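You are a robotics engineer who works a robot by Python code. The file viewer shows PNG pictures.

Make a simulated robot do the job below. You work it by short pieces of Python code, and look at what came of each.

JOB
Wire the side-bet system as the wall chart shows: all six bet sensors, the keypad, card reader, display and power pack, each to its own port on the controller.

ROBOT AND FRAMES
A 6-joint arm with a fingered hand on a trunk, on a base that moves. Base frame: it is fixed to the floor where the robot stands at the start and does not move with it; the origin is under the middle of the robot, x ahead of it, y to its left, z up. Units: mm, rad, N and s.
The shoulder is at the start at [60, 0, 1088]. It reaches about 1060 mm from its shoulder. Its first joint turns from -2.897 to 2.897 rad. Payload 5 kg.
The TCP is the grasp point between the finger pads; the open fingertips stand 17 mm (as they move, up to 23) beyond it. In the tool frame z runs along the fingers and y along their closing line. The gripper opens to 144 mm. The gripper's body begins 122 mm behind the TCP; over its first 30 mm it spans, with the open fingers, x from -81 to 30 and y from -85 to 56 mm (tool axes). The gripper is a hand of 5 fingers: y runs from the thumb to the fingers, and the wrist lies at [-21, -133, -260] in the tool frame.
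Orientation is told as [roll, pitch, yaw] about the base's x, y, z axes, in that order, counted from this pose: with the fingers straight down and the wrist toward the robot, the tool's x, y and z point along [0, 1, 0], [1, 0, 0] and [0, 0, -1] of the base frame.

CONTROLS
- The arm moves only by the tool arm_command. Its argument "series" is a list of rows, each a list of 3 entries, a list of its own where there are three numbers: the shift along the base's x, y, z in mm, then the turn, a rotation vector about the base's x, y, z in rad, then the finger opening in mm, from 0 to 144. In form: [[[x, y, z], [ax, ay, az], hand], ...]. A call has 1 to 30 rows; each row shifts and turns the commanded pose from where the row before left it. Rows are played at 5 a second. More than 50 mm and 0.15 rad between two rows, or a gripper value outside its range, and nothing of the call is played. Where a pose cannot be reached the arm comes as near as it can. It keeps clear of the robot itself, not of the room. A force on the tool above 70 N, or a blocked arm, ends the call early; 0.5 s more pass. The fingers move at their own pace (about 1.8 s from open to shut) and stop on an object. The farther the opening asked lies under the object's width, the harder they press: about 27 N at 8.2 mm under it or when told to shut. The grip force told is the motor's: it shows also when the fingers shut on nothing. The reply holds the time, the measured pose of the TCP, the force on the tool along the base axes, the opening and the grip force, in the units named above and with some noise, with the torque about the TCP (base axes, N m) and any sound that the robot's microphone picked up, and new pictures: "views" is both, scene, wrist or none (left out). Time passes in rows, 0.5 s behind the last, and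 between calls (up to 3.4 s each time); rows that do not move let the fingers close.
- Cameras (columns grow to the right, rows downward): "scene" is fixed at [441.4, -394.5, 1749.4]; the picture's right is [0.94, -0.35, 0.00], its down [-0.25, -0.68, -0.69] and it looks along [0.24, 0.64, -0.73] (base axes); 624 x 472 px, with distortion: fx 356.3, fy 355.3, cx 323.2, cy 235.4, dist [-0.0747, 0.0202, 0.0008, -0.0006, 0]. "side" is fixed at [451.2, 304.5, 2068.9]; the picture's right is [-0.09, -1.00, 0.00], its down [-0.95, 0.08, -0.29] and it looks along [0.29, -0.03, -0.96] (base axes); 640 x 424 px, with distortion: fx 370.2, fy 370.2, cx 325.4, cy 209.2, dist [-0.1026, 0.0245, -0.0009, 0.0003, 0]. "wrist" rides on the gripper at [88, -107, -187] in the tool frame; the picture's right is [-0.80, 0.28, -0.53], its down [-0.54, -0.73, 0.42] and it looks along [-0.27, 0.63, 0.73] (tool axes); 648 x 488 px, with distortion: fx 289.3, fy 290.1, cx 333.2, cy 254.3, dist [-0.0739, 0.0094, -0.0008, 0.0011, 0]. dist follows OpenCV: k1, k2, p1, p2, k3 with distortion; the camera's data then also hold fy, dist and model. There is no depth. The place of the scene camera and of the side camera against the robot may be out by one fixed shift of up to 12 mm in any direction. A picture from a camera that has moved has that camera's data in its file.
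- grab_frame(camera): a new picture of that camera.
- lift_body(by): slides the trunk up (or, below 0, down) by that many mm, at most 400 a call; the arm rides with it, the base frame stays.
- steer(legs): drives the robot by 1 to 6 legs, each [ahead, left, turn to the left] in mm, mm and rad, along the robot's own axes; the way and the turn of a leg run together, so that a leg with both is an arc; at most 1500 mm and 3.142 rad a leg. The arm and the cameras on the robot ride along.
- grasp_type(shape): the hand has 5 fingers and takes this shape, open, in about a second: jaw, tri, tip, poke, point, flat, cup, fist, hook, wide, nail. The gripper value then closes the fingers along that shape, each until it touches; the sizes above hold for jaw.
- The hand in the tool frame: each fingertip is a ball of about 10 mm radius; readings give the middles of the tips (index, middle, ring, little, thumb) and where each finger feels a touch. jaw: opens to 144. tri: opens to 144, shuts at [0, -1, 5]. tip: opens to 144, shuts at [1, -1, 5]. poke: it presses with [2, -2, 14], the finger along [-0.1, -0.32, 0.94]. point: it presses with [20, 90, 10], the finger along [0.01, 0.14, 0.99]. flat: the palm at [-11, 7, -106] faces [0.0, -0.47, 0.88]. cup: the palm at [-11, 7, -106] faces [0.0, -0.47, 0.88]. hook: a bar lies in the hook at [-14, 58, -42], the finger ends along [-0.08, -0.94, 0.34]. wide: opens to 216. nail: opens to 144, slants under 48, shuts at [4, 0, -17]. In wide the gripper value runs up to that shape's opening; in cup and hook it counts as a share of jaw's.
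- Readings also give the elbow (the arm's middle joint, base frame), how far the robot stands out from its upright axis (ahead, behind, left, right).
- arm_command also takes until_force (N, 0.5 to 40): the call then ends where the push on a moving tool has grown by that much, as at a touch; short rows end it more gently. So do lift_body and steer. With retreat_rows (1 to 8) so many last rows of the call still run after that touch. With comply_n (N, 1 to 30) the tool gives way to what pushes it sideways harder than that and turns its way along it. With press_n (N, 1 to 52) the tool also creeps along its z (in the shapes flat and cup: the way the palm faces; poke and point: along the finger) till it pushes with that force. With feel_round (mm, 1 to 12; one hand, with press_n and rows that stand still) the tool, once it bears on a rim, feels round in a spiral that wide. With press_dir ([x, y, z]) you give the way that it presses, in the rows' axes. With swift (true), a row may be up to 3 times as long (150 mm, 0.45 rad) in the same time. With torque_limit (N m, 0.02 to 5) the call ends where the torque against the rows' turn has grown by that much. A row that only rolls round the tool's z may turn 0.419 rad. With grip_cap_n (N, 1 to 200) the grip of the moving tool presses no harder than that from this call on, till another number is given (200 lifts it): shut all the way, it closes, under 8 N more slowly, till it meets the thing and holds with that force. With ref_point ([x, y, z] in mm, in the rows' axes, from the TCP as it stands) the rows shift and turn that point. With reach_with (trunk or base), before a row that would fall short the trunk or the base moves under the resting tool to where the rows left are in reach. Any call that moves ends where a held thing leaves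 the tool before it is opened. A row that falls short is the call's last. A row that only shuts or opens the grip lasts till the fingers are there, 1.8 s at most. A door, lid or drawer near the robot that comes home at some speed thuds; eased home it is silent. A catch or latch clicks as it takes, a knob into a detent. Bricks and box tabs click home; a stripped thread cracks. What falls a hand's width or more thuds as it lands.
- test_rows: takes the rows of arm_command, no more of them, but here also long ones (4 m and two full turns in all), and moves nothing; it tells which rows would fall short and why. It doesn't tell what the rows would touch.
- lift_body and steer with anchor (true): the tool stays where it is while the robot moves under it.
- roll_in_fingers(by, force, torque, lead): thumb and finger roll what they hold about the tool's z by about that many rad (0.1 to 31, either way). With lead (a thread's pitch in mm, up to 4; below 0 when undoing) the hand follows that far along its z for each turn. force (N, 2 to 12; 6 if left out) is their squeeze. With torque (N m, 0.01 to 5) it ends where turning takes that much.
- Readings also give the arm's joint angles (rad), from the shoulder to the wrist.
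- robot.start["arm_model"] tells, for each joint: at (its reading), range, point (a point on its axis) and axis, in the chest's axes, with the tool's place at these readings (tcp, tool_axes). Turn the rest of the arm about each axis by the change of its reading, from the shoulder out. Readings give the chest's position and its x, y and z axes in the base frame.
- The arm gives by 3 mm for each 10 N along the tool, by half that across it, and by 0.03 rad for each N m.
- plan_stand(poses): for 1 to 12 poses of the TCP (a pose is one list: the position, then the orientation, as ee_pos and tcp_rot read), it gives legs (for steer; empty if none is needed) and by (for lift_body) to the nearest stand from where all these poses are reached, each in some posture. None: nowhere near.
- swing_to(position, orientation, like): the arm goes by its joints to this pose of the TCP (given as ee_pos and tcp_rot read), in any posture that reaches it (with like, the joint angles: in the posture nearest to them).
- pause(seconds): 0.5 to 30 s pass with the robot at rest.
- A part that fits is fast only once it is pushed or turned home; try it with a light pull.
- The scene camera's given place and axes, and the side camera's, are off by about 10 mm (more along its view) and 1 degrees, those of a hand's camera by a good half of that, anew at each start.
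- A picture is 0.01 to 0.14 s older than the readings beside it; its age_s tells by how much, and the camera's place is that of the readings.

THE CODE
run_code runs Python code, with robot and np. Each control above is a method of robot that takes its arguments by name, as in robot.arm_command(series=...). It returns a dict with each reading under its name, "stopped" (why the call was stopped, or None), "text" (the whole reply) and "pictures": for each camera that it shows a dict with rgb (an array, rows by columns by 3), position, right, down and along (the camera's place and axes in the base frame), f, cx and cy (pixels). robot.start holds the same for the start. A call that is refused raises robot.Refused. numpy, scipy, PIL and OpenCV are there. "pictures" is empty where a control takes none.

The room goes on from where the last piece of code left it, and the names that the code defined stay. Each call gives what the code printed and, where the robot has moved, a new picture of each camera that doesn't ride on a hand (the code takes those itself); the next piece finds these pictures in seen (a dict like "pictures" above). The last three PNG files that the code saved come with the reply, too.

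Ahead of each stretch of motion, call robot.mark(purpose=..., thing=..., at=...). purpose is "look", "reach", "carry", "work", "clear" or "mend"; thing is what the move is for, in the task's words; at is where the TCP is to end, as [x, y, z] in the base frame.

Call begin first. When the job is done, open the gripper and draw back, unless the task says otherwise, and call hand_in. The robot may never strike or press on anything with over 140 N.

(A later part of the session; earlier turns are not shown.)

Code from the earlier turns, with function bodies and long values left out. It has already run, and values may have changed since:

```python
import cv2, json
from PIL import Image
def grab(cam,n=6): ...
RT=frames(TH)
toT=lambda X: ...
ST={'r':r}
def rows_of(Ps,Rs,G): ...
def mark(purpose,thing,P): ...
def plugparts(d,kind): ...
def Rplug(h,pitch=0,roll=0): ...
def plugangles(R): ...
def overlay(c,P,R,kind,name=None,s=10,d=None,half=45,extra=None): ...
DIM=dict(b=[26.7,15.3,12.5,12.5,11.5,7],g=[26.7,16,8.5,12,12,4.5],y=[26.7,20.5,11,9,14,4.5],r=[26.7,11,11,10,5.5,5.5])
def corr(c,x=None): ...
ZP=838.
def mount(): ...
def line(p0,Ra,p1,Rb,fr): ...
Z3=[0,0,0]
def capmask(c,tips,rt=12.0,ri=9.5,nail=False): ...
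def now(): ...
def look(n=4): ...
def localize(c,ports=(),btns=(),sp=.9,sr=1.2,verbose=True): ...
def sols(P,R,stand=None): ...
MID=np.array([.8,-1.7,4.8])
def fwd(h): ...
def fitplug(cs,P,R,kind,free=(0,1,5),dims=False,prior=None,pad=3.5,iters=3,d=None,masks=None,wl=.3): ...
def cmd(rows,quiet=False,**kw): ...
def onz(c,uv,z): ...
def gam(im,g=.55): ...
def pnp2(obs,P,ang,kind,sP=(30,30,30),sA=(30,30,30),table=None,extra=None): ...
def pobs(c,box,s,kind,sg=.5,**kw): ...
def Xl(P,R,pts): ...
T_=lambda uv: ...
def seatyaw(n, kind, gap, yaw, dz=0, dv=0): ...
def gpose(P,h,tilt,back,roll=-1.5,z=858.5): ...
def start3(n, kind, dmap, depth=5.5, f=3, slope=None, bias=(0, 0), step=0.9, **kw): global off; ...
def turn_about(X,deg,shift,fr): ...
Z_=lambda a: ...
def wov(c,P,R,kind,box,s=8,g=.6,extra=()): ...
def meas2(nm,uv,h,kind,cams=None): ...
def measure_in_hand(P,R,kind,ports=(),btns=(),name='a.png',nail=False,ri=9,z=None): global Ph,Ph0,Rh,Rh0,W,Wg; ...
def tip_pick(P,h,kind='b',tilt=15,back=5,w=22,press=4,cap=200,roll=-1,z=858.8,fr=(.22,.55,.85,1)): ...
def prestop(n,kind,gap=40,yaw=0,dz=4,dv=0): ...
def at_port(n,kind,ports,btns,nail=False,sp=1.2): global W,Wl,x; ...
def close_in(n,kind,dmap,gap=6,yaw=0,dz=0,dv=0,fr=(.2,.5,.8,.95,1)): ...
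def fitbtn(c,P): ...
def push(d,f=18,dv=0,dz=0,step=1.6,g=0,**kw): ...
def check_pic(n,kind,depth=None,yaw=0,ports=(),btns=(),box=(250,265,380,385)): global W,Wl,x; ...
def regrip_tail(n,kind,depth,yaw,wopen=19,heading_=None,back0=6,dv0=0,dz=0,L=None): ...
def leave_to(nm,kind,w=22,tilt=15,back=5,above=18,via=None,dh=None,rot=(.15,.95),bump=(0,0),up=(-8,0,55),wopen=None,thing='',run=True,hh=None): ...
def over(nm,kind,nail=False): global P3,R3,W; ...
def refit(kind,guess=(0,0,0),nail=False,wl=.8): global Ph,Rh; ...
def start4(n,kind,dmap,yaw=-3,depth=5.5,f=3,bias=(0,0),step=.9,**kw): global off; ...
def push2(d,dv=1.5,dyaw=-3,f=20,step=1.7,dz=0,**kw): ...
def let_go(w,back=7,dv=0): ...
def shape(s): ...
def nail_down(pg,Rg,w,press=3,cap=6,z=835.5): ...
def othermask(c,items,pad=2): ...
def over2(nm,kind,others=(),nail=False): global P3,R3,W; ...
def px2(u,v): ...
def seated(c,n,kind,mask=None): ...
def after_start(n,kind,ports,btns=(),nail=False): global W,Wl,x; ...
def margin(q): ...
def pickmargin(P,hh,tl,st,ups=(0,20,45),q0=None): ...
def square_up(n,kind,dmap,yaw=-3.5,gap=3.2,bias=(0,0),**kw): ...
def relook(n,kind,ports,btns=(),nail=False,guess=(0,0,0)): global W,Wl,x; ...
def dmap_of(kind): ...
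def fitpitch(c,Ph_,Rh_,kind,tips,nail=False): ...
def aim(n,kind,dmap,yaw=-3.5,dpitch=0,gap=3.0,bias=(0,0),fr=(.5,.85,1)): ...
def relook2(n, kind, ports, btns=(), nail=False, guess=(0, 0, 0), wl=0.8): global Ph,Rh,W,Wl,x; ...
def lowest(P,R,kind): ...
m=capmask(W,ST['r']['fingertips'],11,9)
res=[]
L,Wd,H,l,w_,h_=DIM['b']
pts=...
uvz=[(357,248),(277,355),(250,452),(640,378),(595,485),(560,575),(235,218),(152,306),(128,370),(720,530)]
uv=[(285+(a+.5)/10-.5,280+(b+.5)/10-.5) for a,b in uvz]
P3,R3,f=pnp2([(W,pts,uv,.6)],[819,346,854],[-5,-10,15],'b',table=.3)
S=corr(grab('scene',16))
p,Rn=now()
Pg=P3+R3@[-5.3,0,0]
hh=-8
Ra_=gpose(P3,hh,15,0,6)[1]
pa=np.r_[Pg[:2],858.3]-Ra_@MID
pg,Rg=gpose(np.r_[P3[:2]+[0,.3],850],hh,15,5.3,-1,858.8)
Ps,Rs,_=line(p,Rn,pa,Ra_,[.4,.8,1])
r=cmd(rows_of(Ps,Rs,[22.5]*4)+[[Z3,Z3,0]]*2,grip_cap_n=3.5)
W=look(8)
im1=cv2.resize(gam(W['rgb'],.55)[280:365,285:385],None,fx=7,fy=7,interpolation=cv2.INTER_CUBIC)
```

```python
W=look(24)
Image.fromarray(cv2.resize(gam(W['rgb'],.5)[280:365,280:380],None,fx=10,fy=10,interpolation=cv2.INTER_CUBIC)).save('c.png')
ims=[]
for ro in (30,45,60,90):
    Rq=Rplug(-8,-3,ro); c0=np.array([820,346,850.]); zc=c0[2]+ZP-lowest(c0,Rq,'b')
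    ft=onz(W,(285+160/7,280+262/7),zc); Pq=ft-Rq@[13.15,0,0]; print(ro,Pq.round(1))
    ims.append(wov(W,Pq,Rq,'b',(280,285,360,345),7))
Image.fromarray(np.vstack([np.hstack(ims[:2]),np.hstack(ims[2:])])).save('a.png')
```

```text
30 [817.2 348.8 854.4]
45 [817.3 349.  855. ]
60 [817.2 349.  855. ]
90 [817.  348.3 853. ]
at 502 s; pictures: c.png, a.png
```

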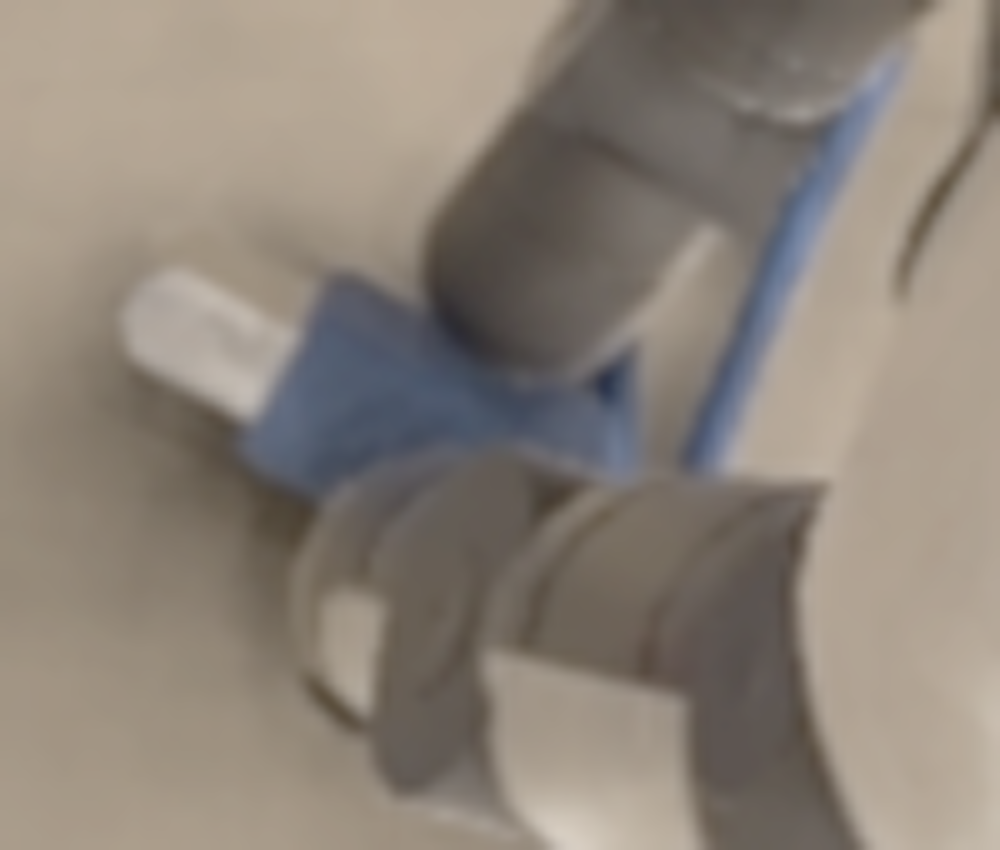

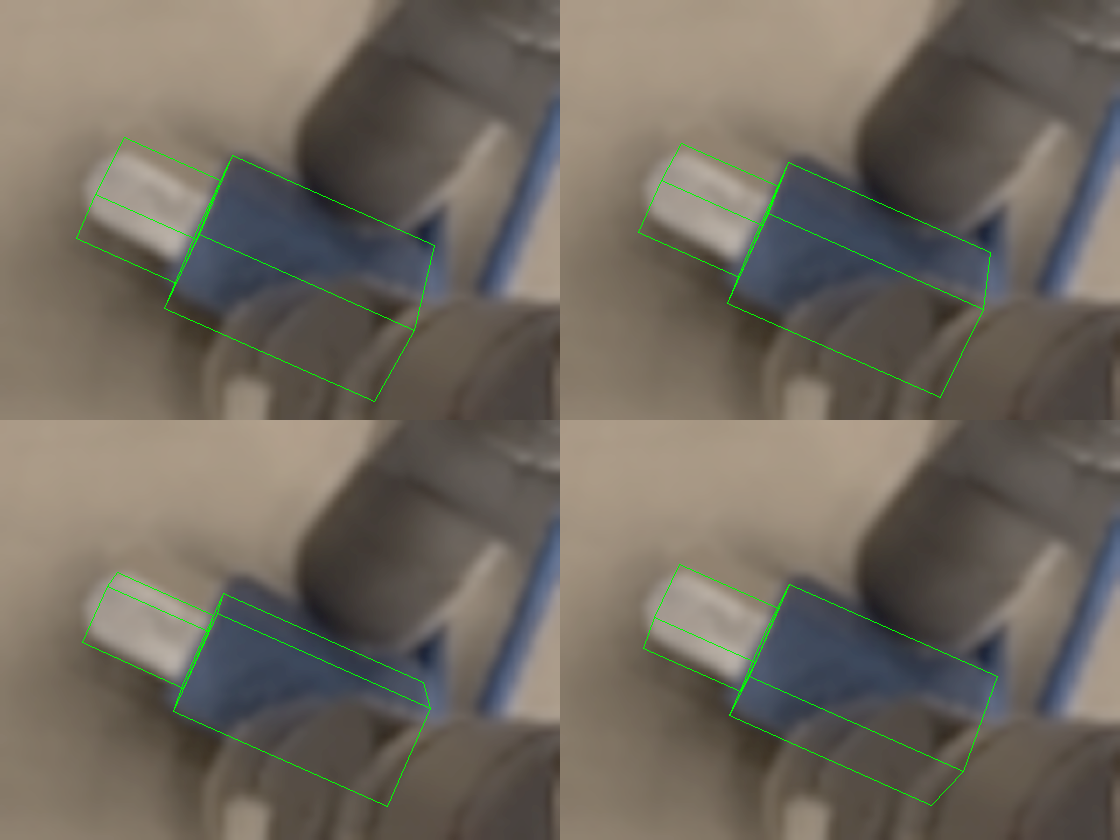

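```python
p,Rn=now(); Rg=gpose(P3,-8,15,5.3,-1,858.8)[1]
dv=np.array([0,3,6,8.5,10.5,11.5]); dz=np.array([0,-.3,-1.2,-2.4,-3.4,858.9-p[2]])
Ps=p+np.stack([-.1*dv*0,dv,dz],1); Rs=line(p,Rn,p,Rg,[.1,.35,.65,.9,1])[1]
r=cmd(rows_of(Ps,Rs,[0,0,11,15,19,19]),grip_cap_n=3.5)
print(r['fingertips'][0],r['fingertips'][4])
W=look(12); Image.fromarray(cv2.resize(gam(W['rgb'],.5)[280:365,280:380],None,fx=10,fy=10,interpolation=cv2.INTER_CUBIC)).save('c.png')
```

```text
t 503.2 stop None | tcp [812.36 357.09 858.93] h -8.02 z-axis [14.52 -3.05] | [0.4, -0.9, 0.4] [0.04, 0.01, -0.02] 20.5 0.2 q [-0.44  0.41  1.84 -1.14  1.44  2.21]
    ['touch: [-, -, -, -, [-8.1, -23.8, 16.9]]', "joints allow a turn about the tool's z of: [1.745, -1.745]"]
[0.3, 20.1, 5.1] [0.4, -21.7, 3.2]
at 503 s; pictures: scene, side, c.png
```

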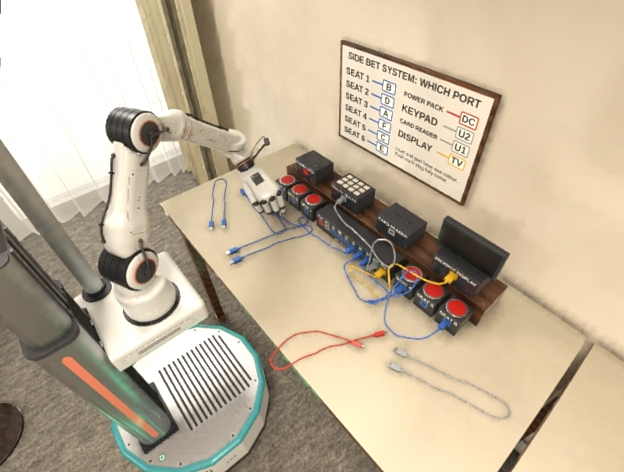

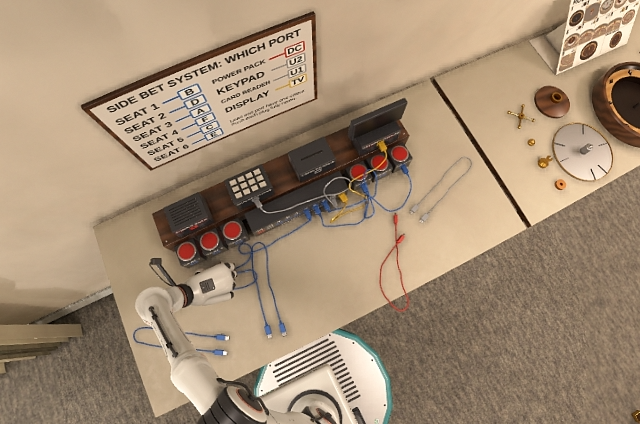

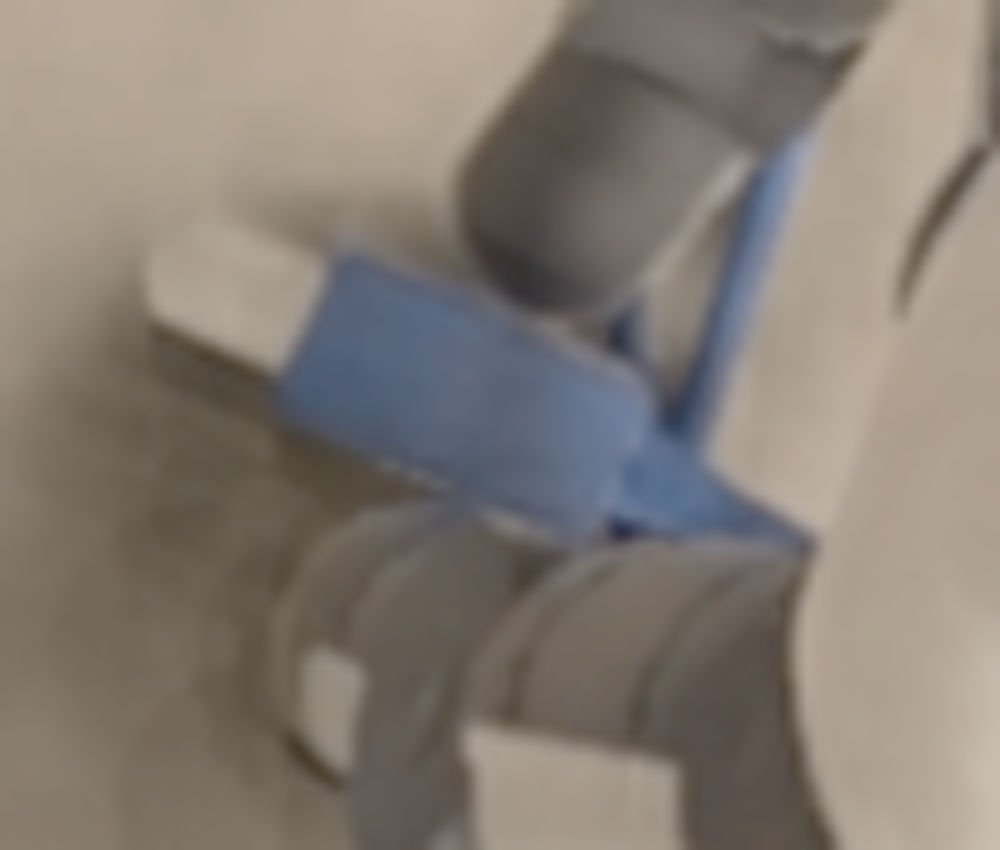

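```python
p,Rn=now(); mark('mend','blue plug for Seat 2',p+[0,-22,3])
dv=np.array([0,-1.5,-5,-9.5,-14,-18,-21,-22.5]); dz=np.array([0,3,5,5.5,5.5,5.5,5,4])
Ps=p+np.stack([np.minimum(-dv*.1,1.2),dv,dz],1)
r=cmd(rows_of(Ps,np.array([Rn]*len(Ps)),[23.5]*len(Ps)),grip_cap_n=13)
print(r['fingertips'][0],r['fingertips'][4])
W=look(12); Image.fromarray(cv2.resize(gam(W['rgb'],.5)[270:365,275:385],None,fx=9,fy=9,interpolation=cv2.INTER_CUBIC)).save('c.png')
```

```text
t 505.1 stop None | tcp [813.24 334.47 862.75] h -8.03 z-axis [14.49 -3.05] | [0.2, 0.4, -0.2] [0.03, 0.0, -0.02] 23.7 0.1 q [-0.4   0.39  1.87 -1.15  1.41  2.2 ]
    ["joints allow a turn about the tool's z of: [1.745, -1.571]"]
[1.4, 22.2, 5.4] [0.0, -22.9, 4.4]
at 505 s; pictures: scene, side, c.png
```

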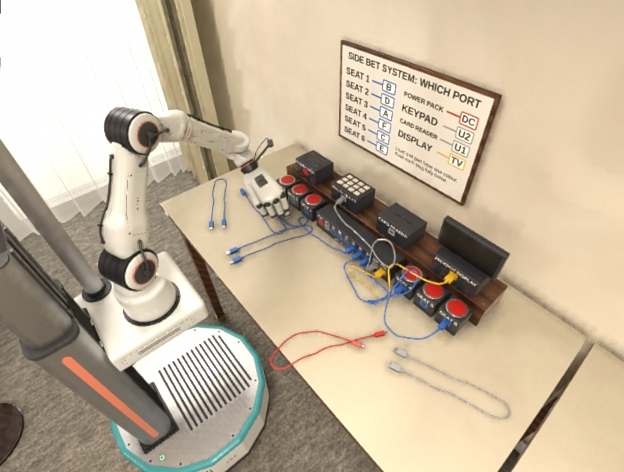

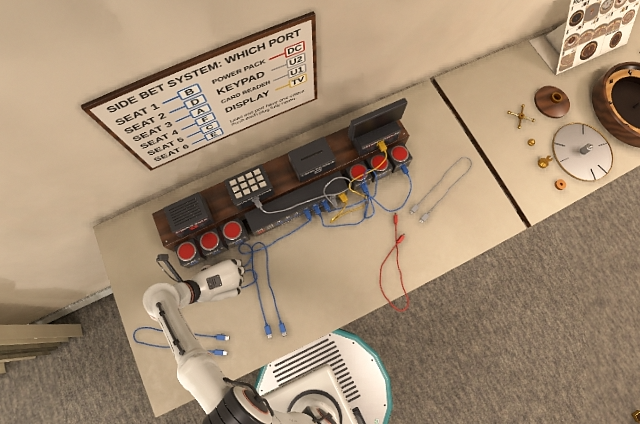

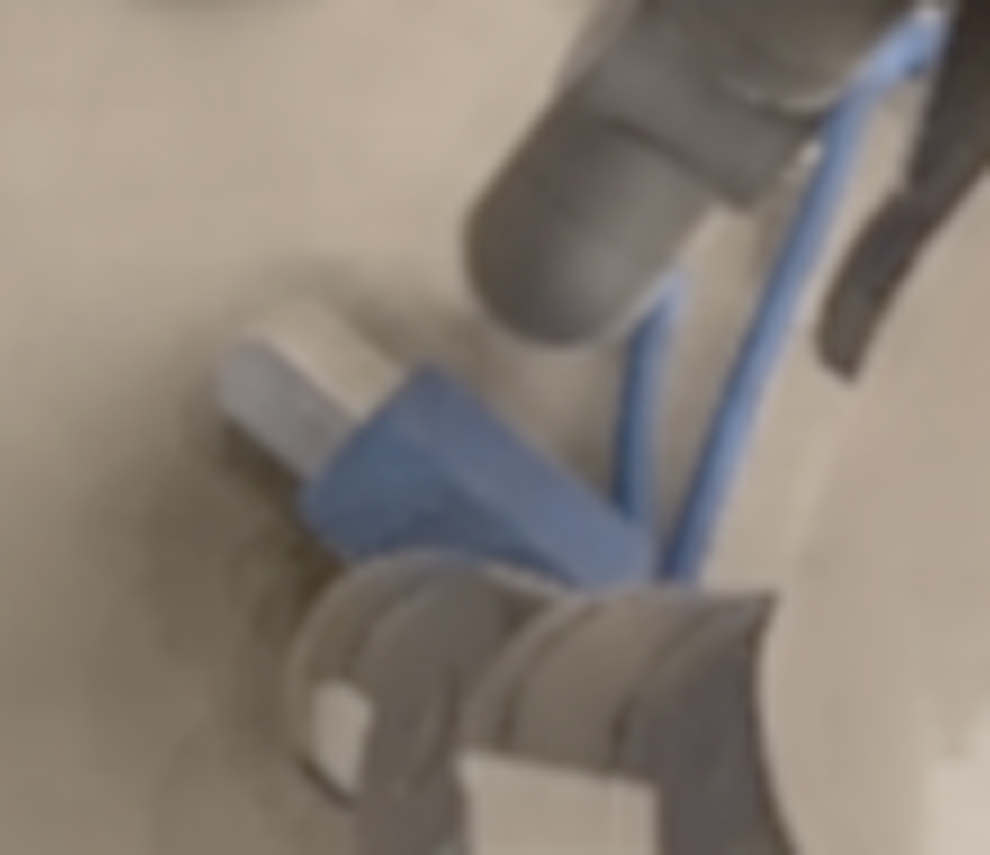

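```python
W=look(30); im=cv2.resize(gam(W['rgb'],.55)[290:350,290:360].astype(np.float32),None,fx=14,fy=14,interpolation=cv2.INTER_CUBIC)
im=np.clip((im-im.min())/(im.max()-im.min())*255,0,255).astype(np.uint8); Image.fromarray(im).save('c.png')
m=capmask(W,ST['r']['fingertips'],11,9); ims=[]
for ro in (25,110):
    P_,R_=np.array([817,340,854.]),Rplug(-26,-6,ro)
    ft=onz(W,(275+365/9,270+440/9),853); P_=ft-R_@[13.15,0,0]
    for k in range(2):
        P_,R_,d_,e_=fitplug(W,P_,R_,'b',free=(0,1,3,4,5),masks=[m],wl=1.5,iters=1,prior=(9,9,9,15,4,9))
        cpos=RT@W['position']; P_=P_+(cpos-P_)*(ZP-lowest(P_,R_,'b'))/(cpos-P_)[2]
    print(P_.round(1),plugangles(R_).round(1),round(e_,2)); ims.append(wov(W,P_,R_,'b',(290,290,360,350),9))
Image.fromarray(np.hstack(ims)).save('a.png')
```

```text
[812.7 340.2 856.2] [-32.5 -14.4  32.8] 2.24
[812.7 341.7 857.2] [-31.3 -15.6 109.2] 2.32
at 505 s; pictures: c.png, a.png
```

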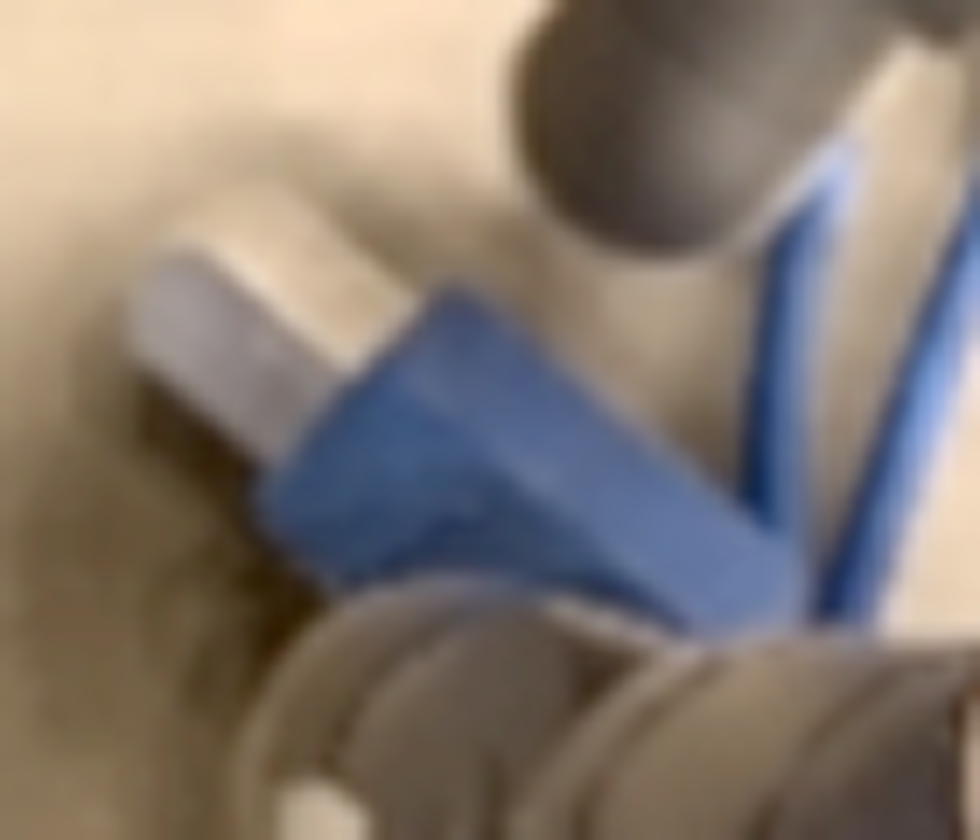

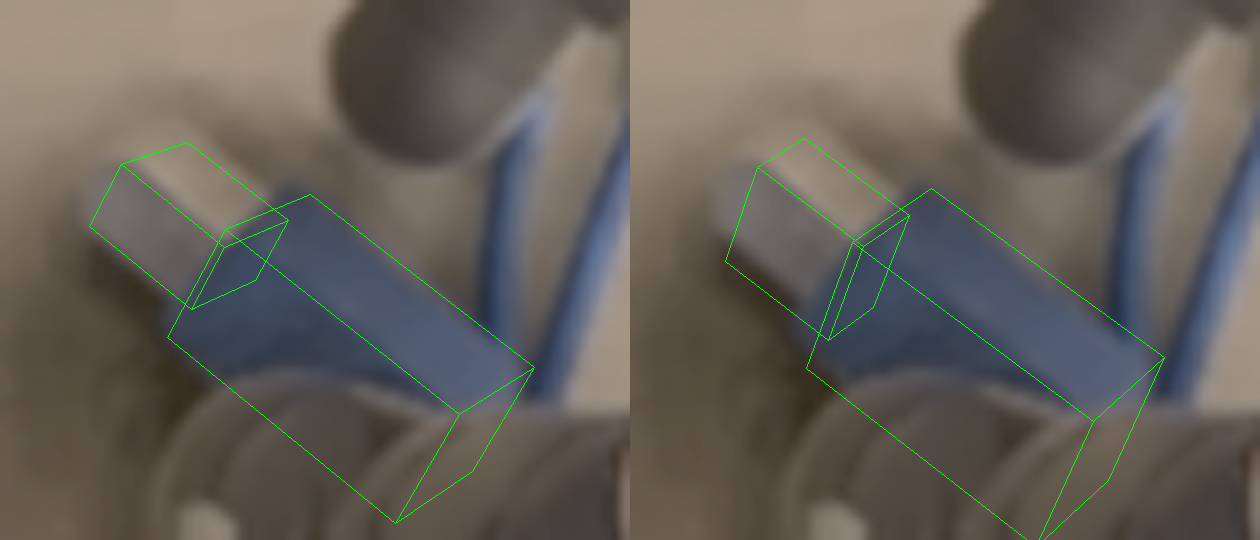

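```python
box=(290,290,360,350)
ob=pobs(W,box,14,'b',.6,bfxu=(455,280),bfnu=(385,355),bfnd=(250,505),brxu=(810,555),tfxu=(275,170),tfnu=(175,240),tfnd=(110,325))
P3,R3,f=pnp2([ob],[814,340,856],[-30,-12,38],'b',sA=(30,8,4),table=.3); print(P3.round(1),plugangles(R3).round(1),f[:14].round(1))
Image.fromarray(wov(W,P3,R3,'b',box,12)).save('a.png')
def rollpose(P,R,hh,roll,tilt=15,back=5.3,zi=854.3,half=22):
    Rg=gpose(P,hh,tilt,0,roll)[1]; A=P+R@[-back,0,0]; up=np.array([0,0,1.])*np.cos(np.radians(roll))-np.cross([0,0,1],fwd(hh))*np.sin(np.radians(roll))
    zmid=zi+half*np.sin(np.radians(roll)); M=A+up*(zmid-A[2])/up[2]; print('axis',A.round(1),'mid',M.round(1),'offset %.1f'%((zmid-A[2])/up[2])); return M-Rg@MID,Rg
pg,Rg=rollpose(P3,R3,-24,24); print(pg,[q.round(2) for q in sols(pg,Rg)])
t,M=mount(); print('cam',(pg+Rg@t).round(0),'knuckles',[(pg+Rg@k).round(0) for k in ([0,58,-55],[-60,50,-70],[-82,30,-80],[10,-55,-40])])
```

```text
[813.1 338.6 854. ] [-27.7  -3.3  34.5] [ 0.3 -0.7 -2.6 -0.3  0.4  0.3 -0.6  0.1 -1.4  1.5  1.2 -0.5  1.6  0.1]
axis [808.4 341.  854.4] mid [806.8 337.4 863.2] offset 9.7
[803.75 334.93 866.61] [array([-0.23,  0.21,  2.02, -0.72,  1.05,  2.24])]
cam [ 839.  343. 1096.] knuckles [array([767., 269., 892.]), array([710., 295., 893.]), array([693., 319., 904.]), array([812., 368., 926.])]
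at 505 s; pictures: a.png
```

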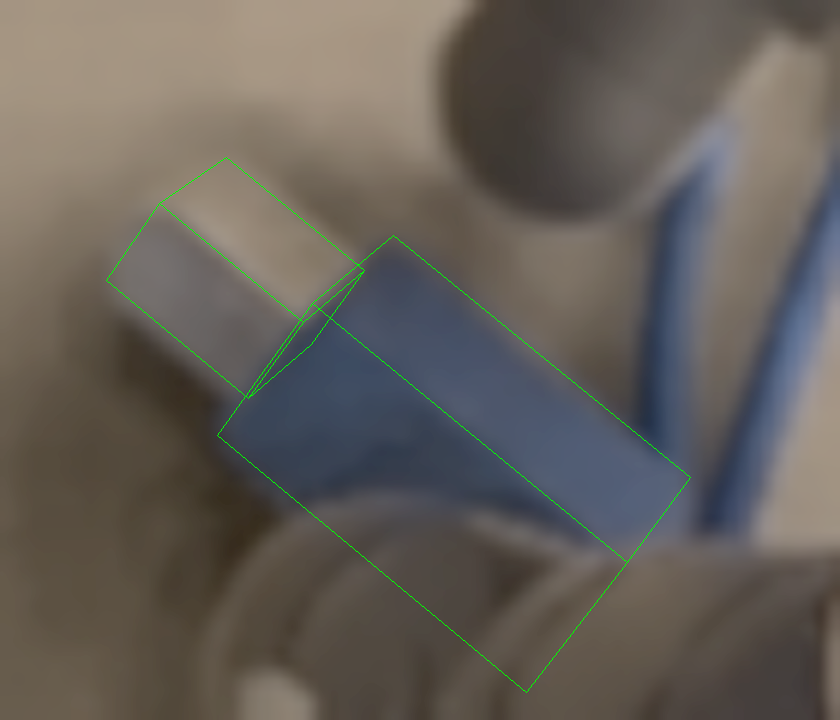

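```python
S=corr(grab('scene',24)); D=corr(grab('side',24))
Image.fromarray(overlay(S,P3,R3,'b',s=12,half=40)).save('b.png')
Image.fromarray(overlay(D,P3,R3,'b',s=12,half=40)).save('a.png')
Image.fromarray(cv2.resize(gam(W['rgb'],.55)[190:470,240:460],None,fx=3.5,fy=3.5,interpolation=cv2.INTER_CUBIC)).save('c.png')
```

```text
at 505 s; pictures: b.png, a.png, c.png
```

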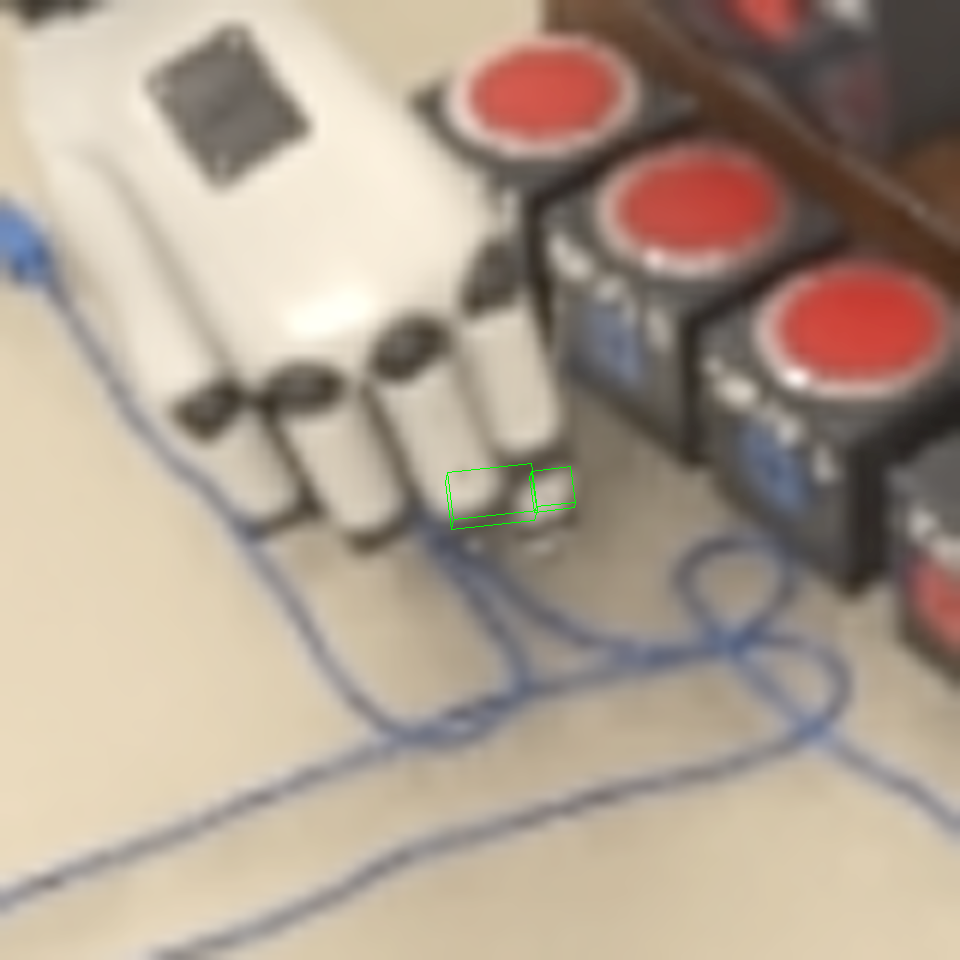

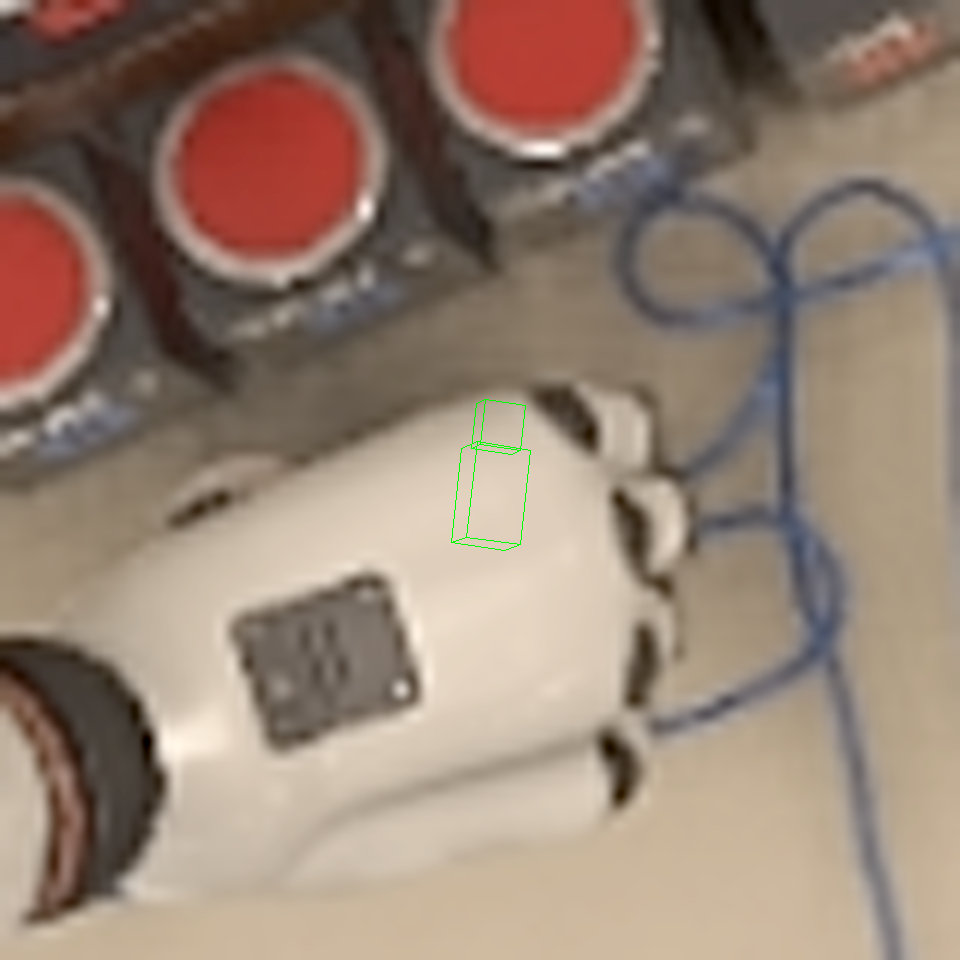

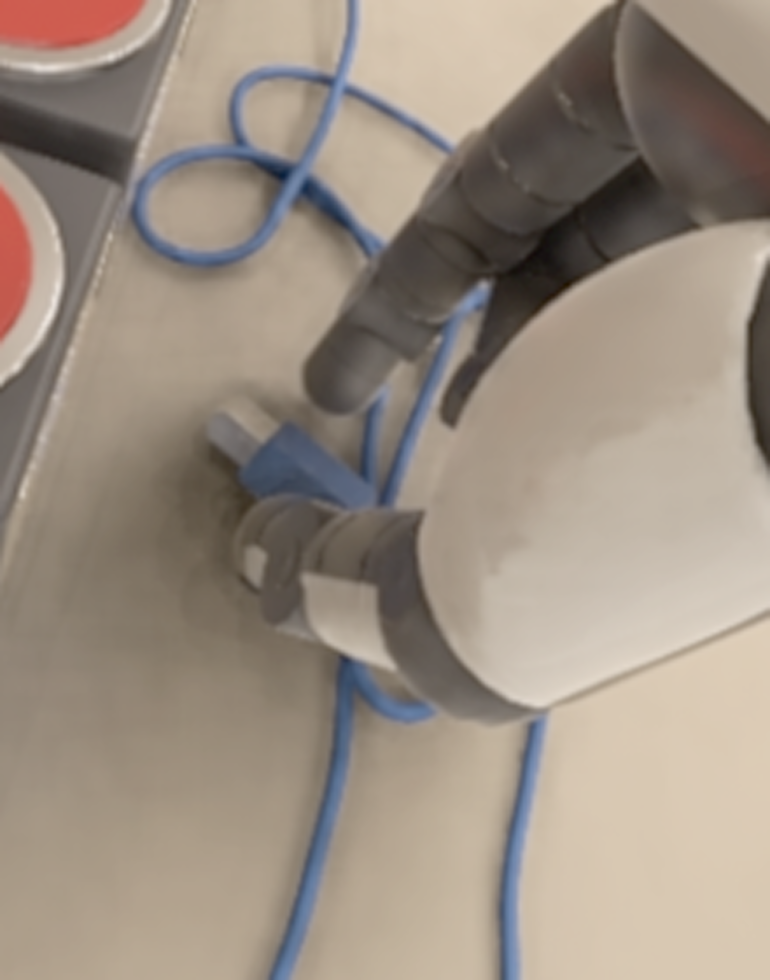

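```python
p,Rn=now(); Rg=gpose(P3,-20,15,0,-1)[1]; TH=np.array([0,-17.5,4.]); lf=lambda h: np.array([-np.sin(np.radians(h)),np.cos(np.radians(h)),0])
ridge=P3+R3@[-3,7.7,6]; th0=ridge+4*lf(-28); th0[2]=881; pa=th0-Rg@TH; print(ridge,pa)
mark('mend','blue plug for Seat 2',pa)
Ps=np.array([p,p+[0,1.5,7],p+[0,1,16],(p+pa)/2*[1,1,0]+[0,0,pa[2]],pa]); Rs=line(p,Rn,p,Rg,[0,.3,.75,1])[1]
r=cmd(rows_of(Ps,Rs,[23.5,23.5,23.5,13,13])); print(r['fingertips'][0],r['fingertips'][4])
W=look(30); box=(280,295,360,365); Image.fromarray(wov(W,P3,R3,'b',box,12)).save('a.png')
im=cv2.resize(gam(W['rgb'],.55)[295:365,280:360].astype(np.float32),None,fx=12,fy=12,interpolation=cv2.INTER_CUBIC)
im=np.clip((im-im.min())/(im.max()-im.min())*255,0,255).astype(np.uint8); Image.fromarray(im).save('c.png')
```

```text
[812.26 342.34 863.51] [807.13 329.88 885.16]
t 506.4 stop None | tcp [807.32 330.1  884.99] h -19.96 z-axis [13.57 -6.01] | [0.2, 0.1, 0.6] [0.01, -0.03, 0.02] 16.7 12.5 q [-0.4   0.42  1.76 -1.13  1.61  2.2 ]
    ["joints allow a turn about the tool's z of: [1.571, -1.92]"]
[2.5, 12.2, 3.7] [-0.2, -12.9, 3.3]
at 506 s; pictures: scene, side, a.png, c.png
```

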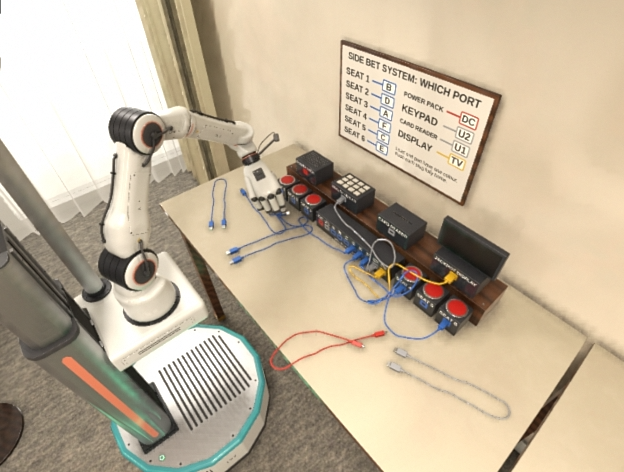

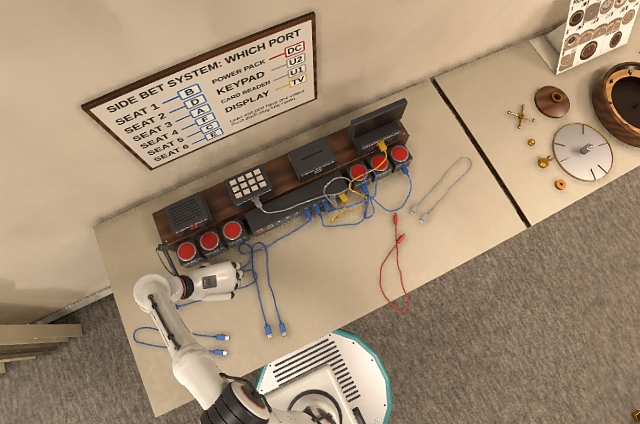

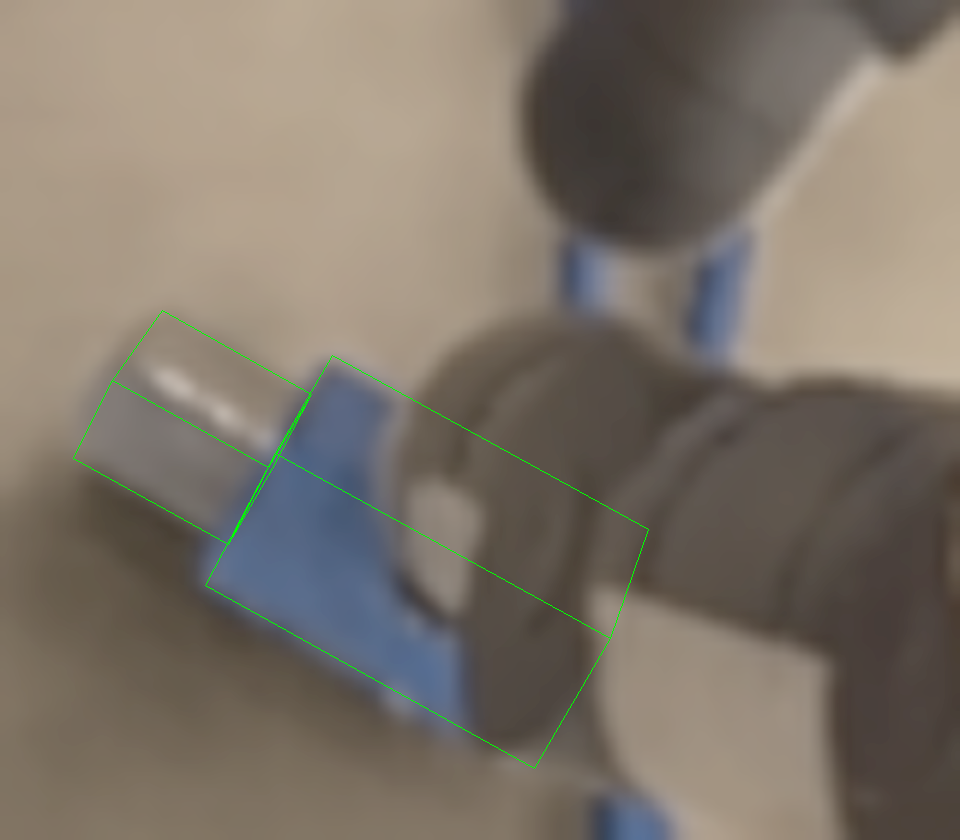

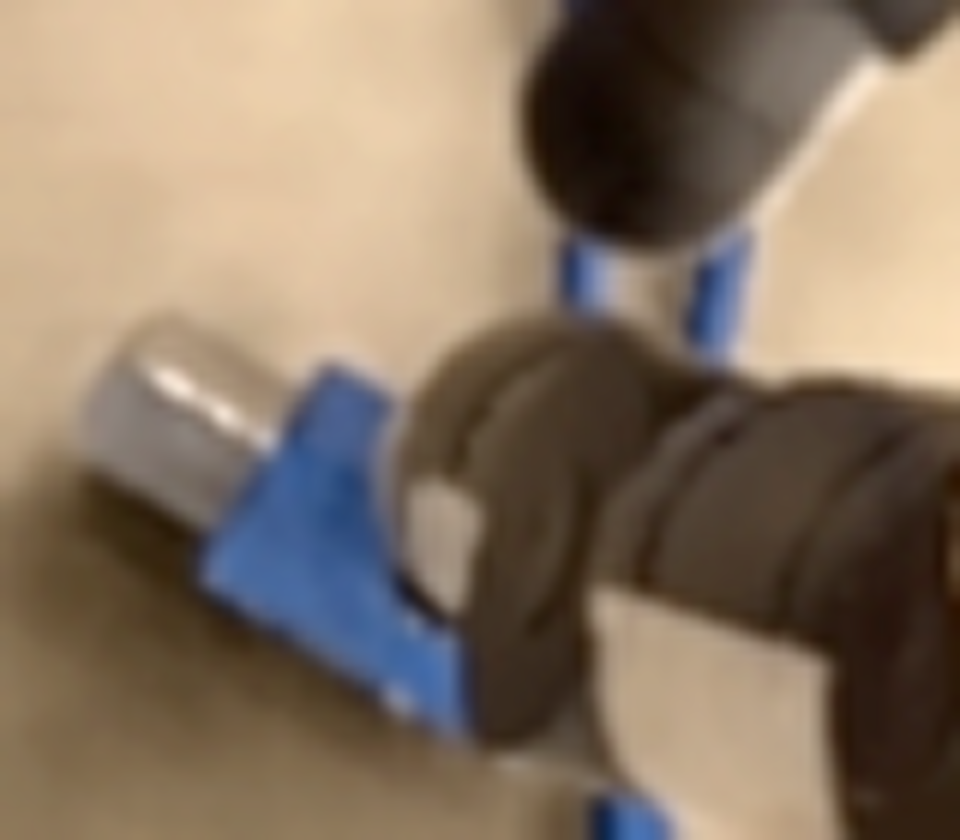

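```python
r=cmd([[Z3,Z3,18],[Z3,Z3,13.5]],grip_cap_n=3); print(r['fingertips'][0],r['fingertips'][4])
W=look(12); Image.fromarray(wov(W,P3,R3,'b',box,12)).save('a.png')
Image.fromarray(cv2.resize(gam(W['rgb'],.55)[190:470,240:460],None,fx=3.5,fy=3.5,interpolation=cv2.INTER_CUBIC)).save('c.png')
```

```text
t 507.6 stop None | tcp [807.44 330.25 884.85] h -19.93 z-axis [13.57 -6.01] | [0.2, -0.5, 0.4] [-0.02, 0.03, -0.01] 14.5 0.1 q [-0.4   0.42  1.77 -1.13  1.61  2.2 ]
    ['mean force: [0.01, -0.25, 0.13]', "joints allow a turn about the tool's z of: [1.571, -1.92]"]
[2.0, 17.2, 6.0] [-0.3, -17.3, 3.6]
at 508 s; pictures: scene, side, a.png, c.png
```

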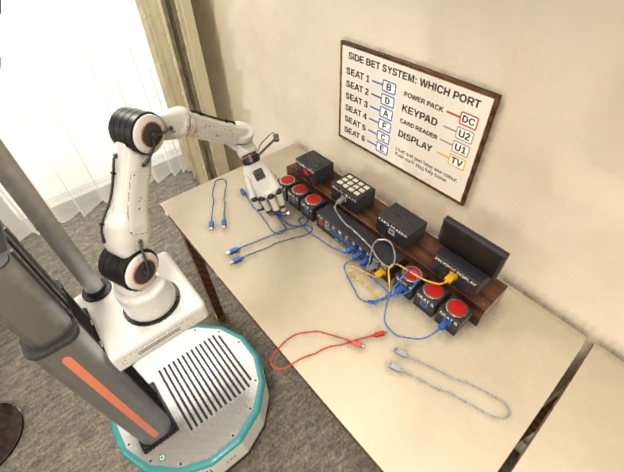

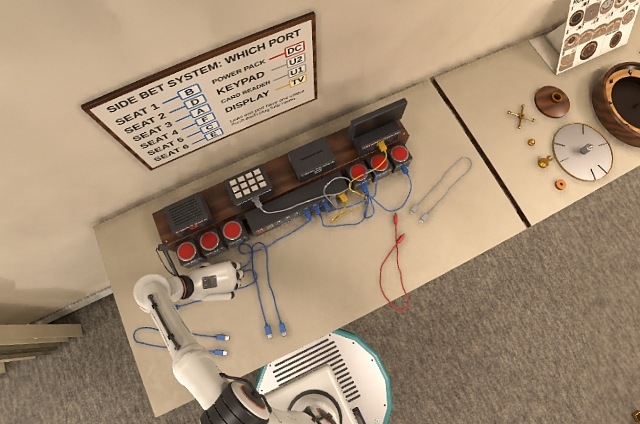

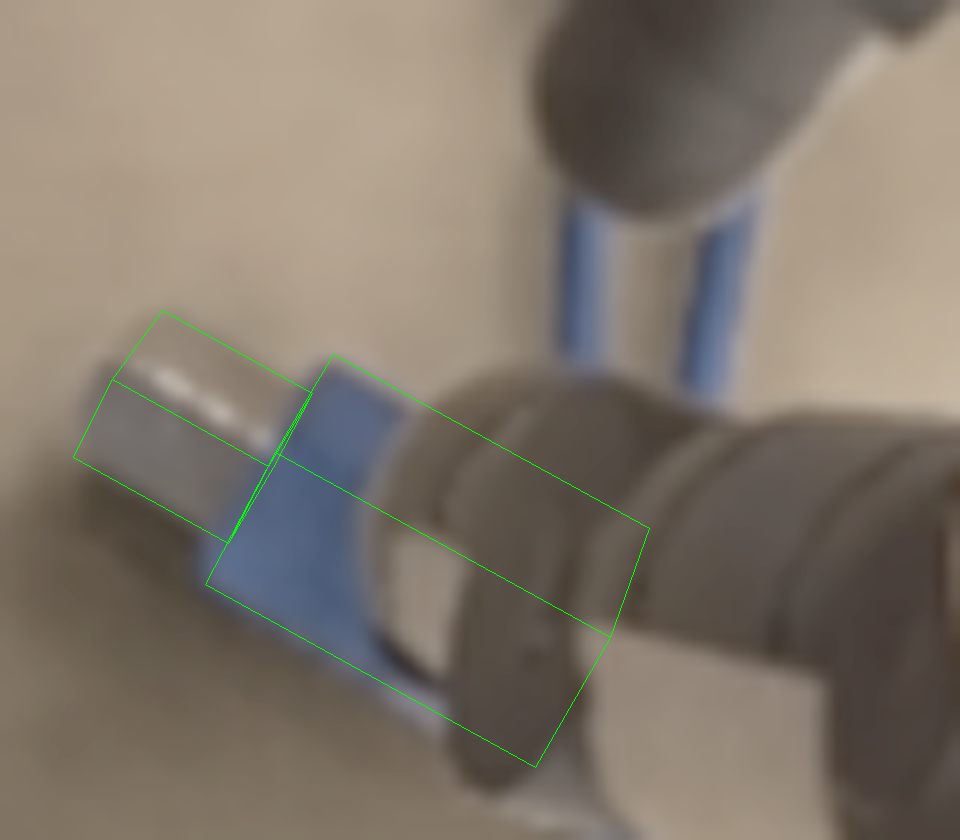

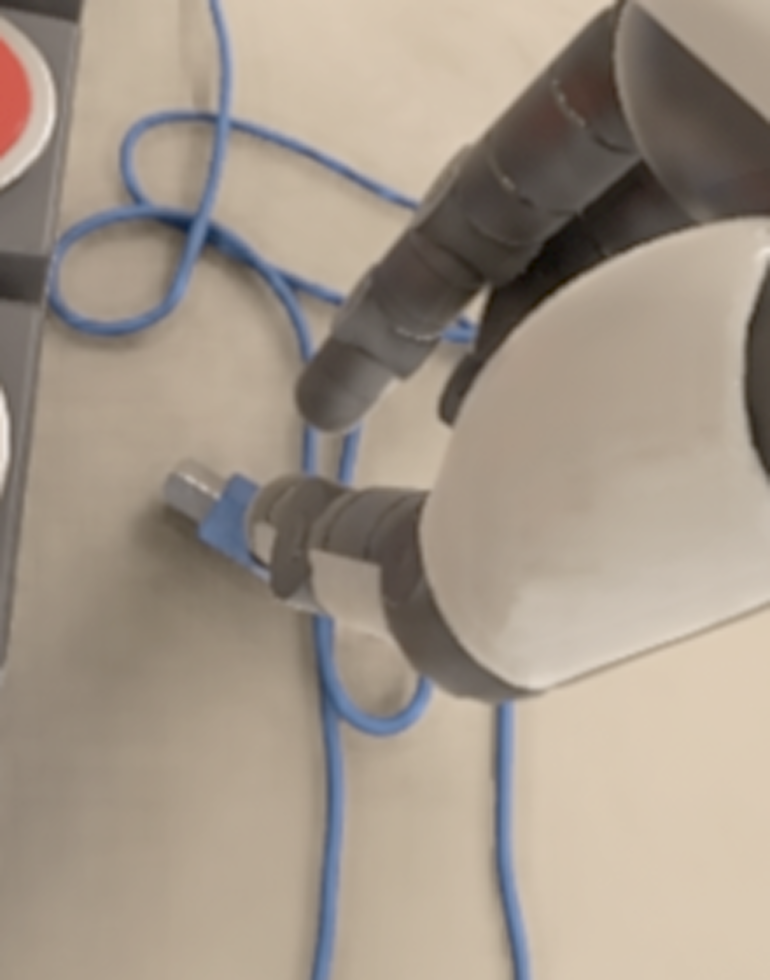

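```python
p,Rn=now(); TH=np.array([-.1,-17.4,3.8]); r0=np.array([812.0,341.8,0])
K=[(4,877,0),(4,874,0),(5.5,872,1),(8,870.2,3.5),(10.5,868.2,6),(13,866.3,8.5),(15.2,864.8,10.5),(17.5,863.2,11.5),(19.5,861,12),(20.7,858.8,12)]
Ps=np.array([p]+[r0+a*lf(-28)+[f_,0,z_]-Rn@TH for a,z_,f_ in K]); print(Ps.round(1))
r=cmd(rows_of(Ps,np.array([Rn]*len(Ps)),[13.5]*len(Ps)),until_force=7); print(r['fingertips'][0],r['fingertips'][4],toT(r['wrist_force']))
W=look(16); Image.fromarray(cv2.resize(gam(W['rgb'],.5)[270:365,275:385],None,fx=9,fy=9,interpolation=cv2.INTER_CUBIC)).save('c.png')
```

```text
[[807.4 330.2 884.8]
 [807.1 329.4 881. ]
 [807.1 329.4 878. ]
 [808.8 330.7 876. ]
 [812.4 332.9 874.2]
 [816.1 335.1 872.2]
 [819.8 337.3 870.3]
 [822.8 339.3 868.8]
 [824.9 341.3 867.2]
 [826.3 343.1 865. ]
 [826.9 344.1 862.8]]
t 510.4 stop stopped in row 10: the force on the tool changed by as much as was asked; the commanded pose now lies on the row's line, as far along as the tool got | tcp [825.78 343.23 865.82] h -19.89 z-axis [13.55 -6.01] | [0.6, -0.4, 3.1] [-0.04, 0.0, 0.0] 13.1 0.0 q [-0.4   0.5   1.69 -1.13  1.61  2.21]
    ['touch: [[-0.7, 13.6, 12.6], -, -, -, -]', "joints allow a turn about the tool's z of: [1.571, -1.92]", "stopped in row 10: the force on the tool changed by as much as was asked; the commanded pose now lies on the row's line, as far along as the tool got"]
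[2.0, 17.2, 6.0] [0.3, -18.5, 4.2] [ 0.42 -0.59  3.1 ]
at 510 s; pictures: scene, side, c.png
```

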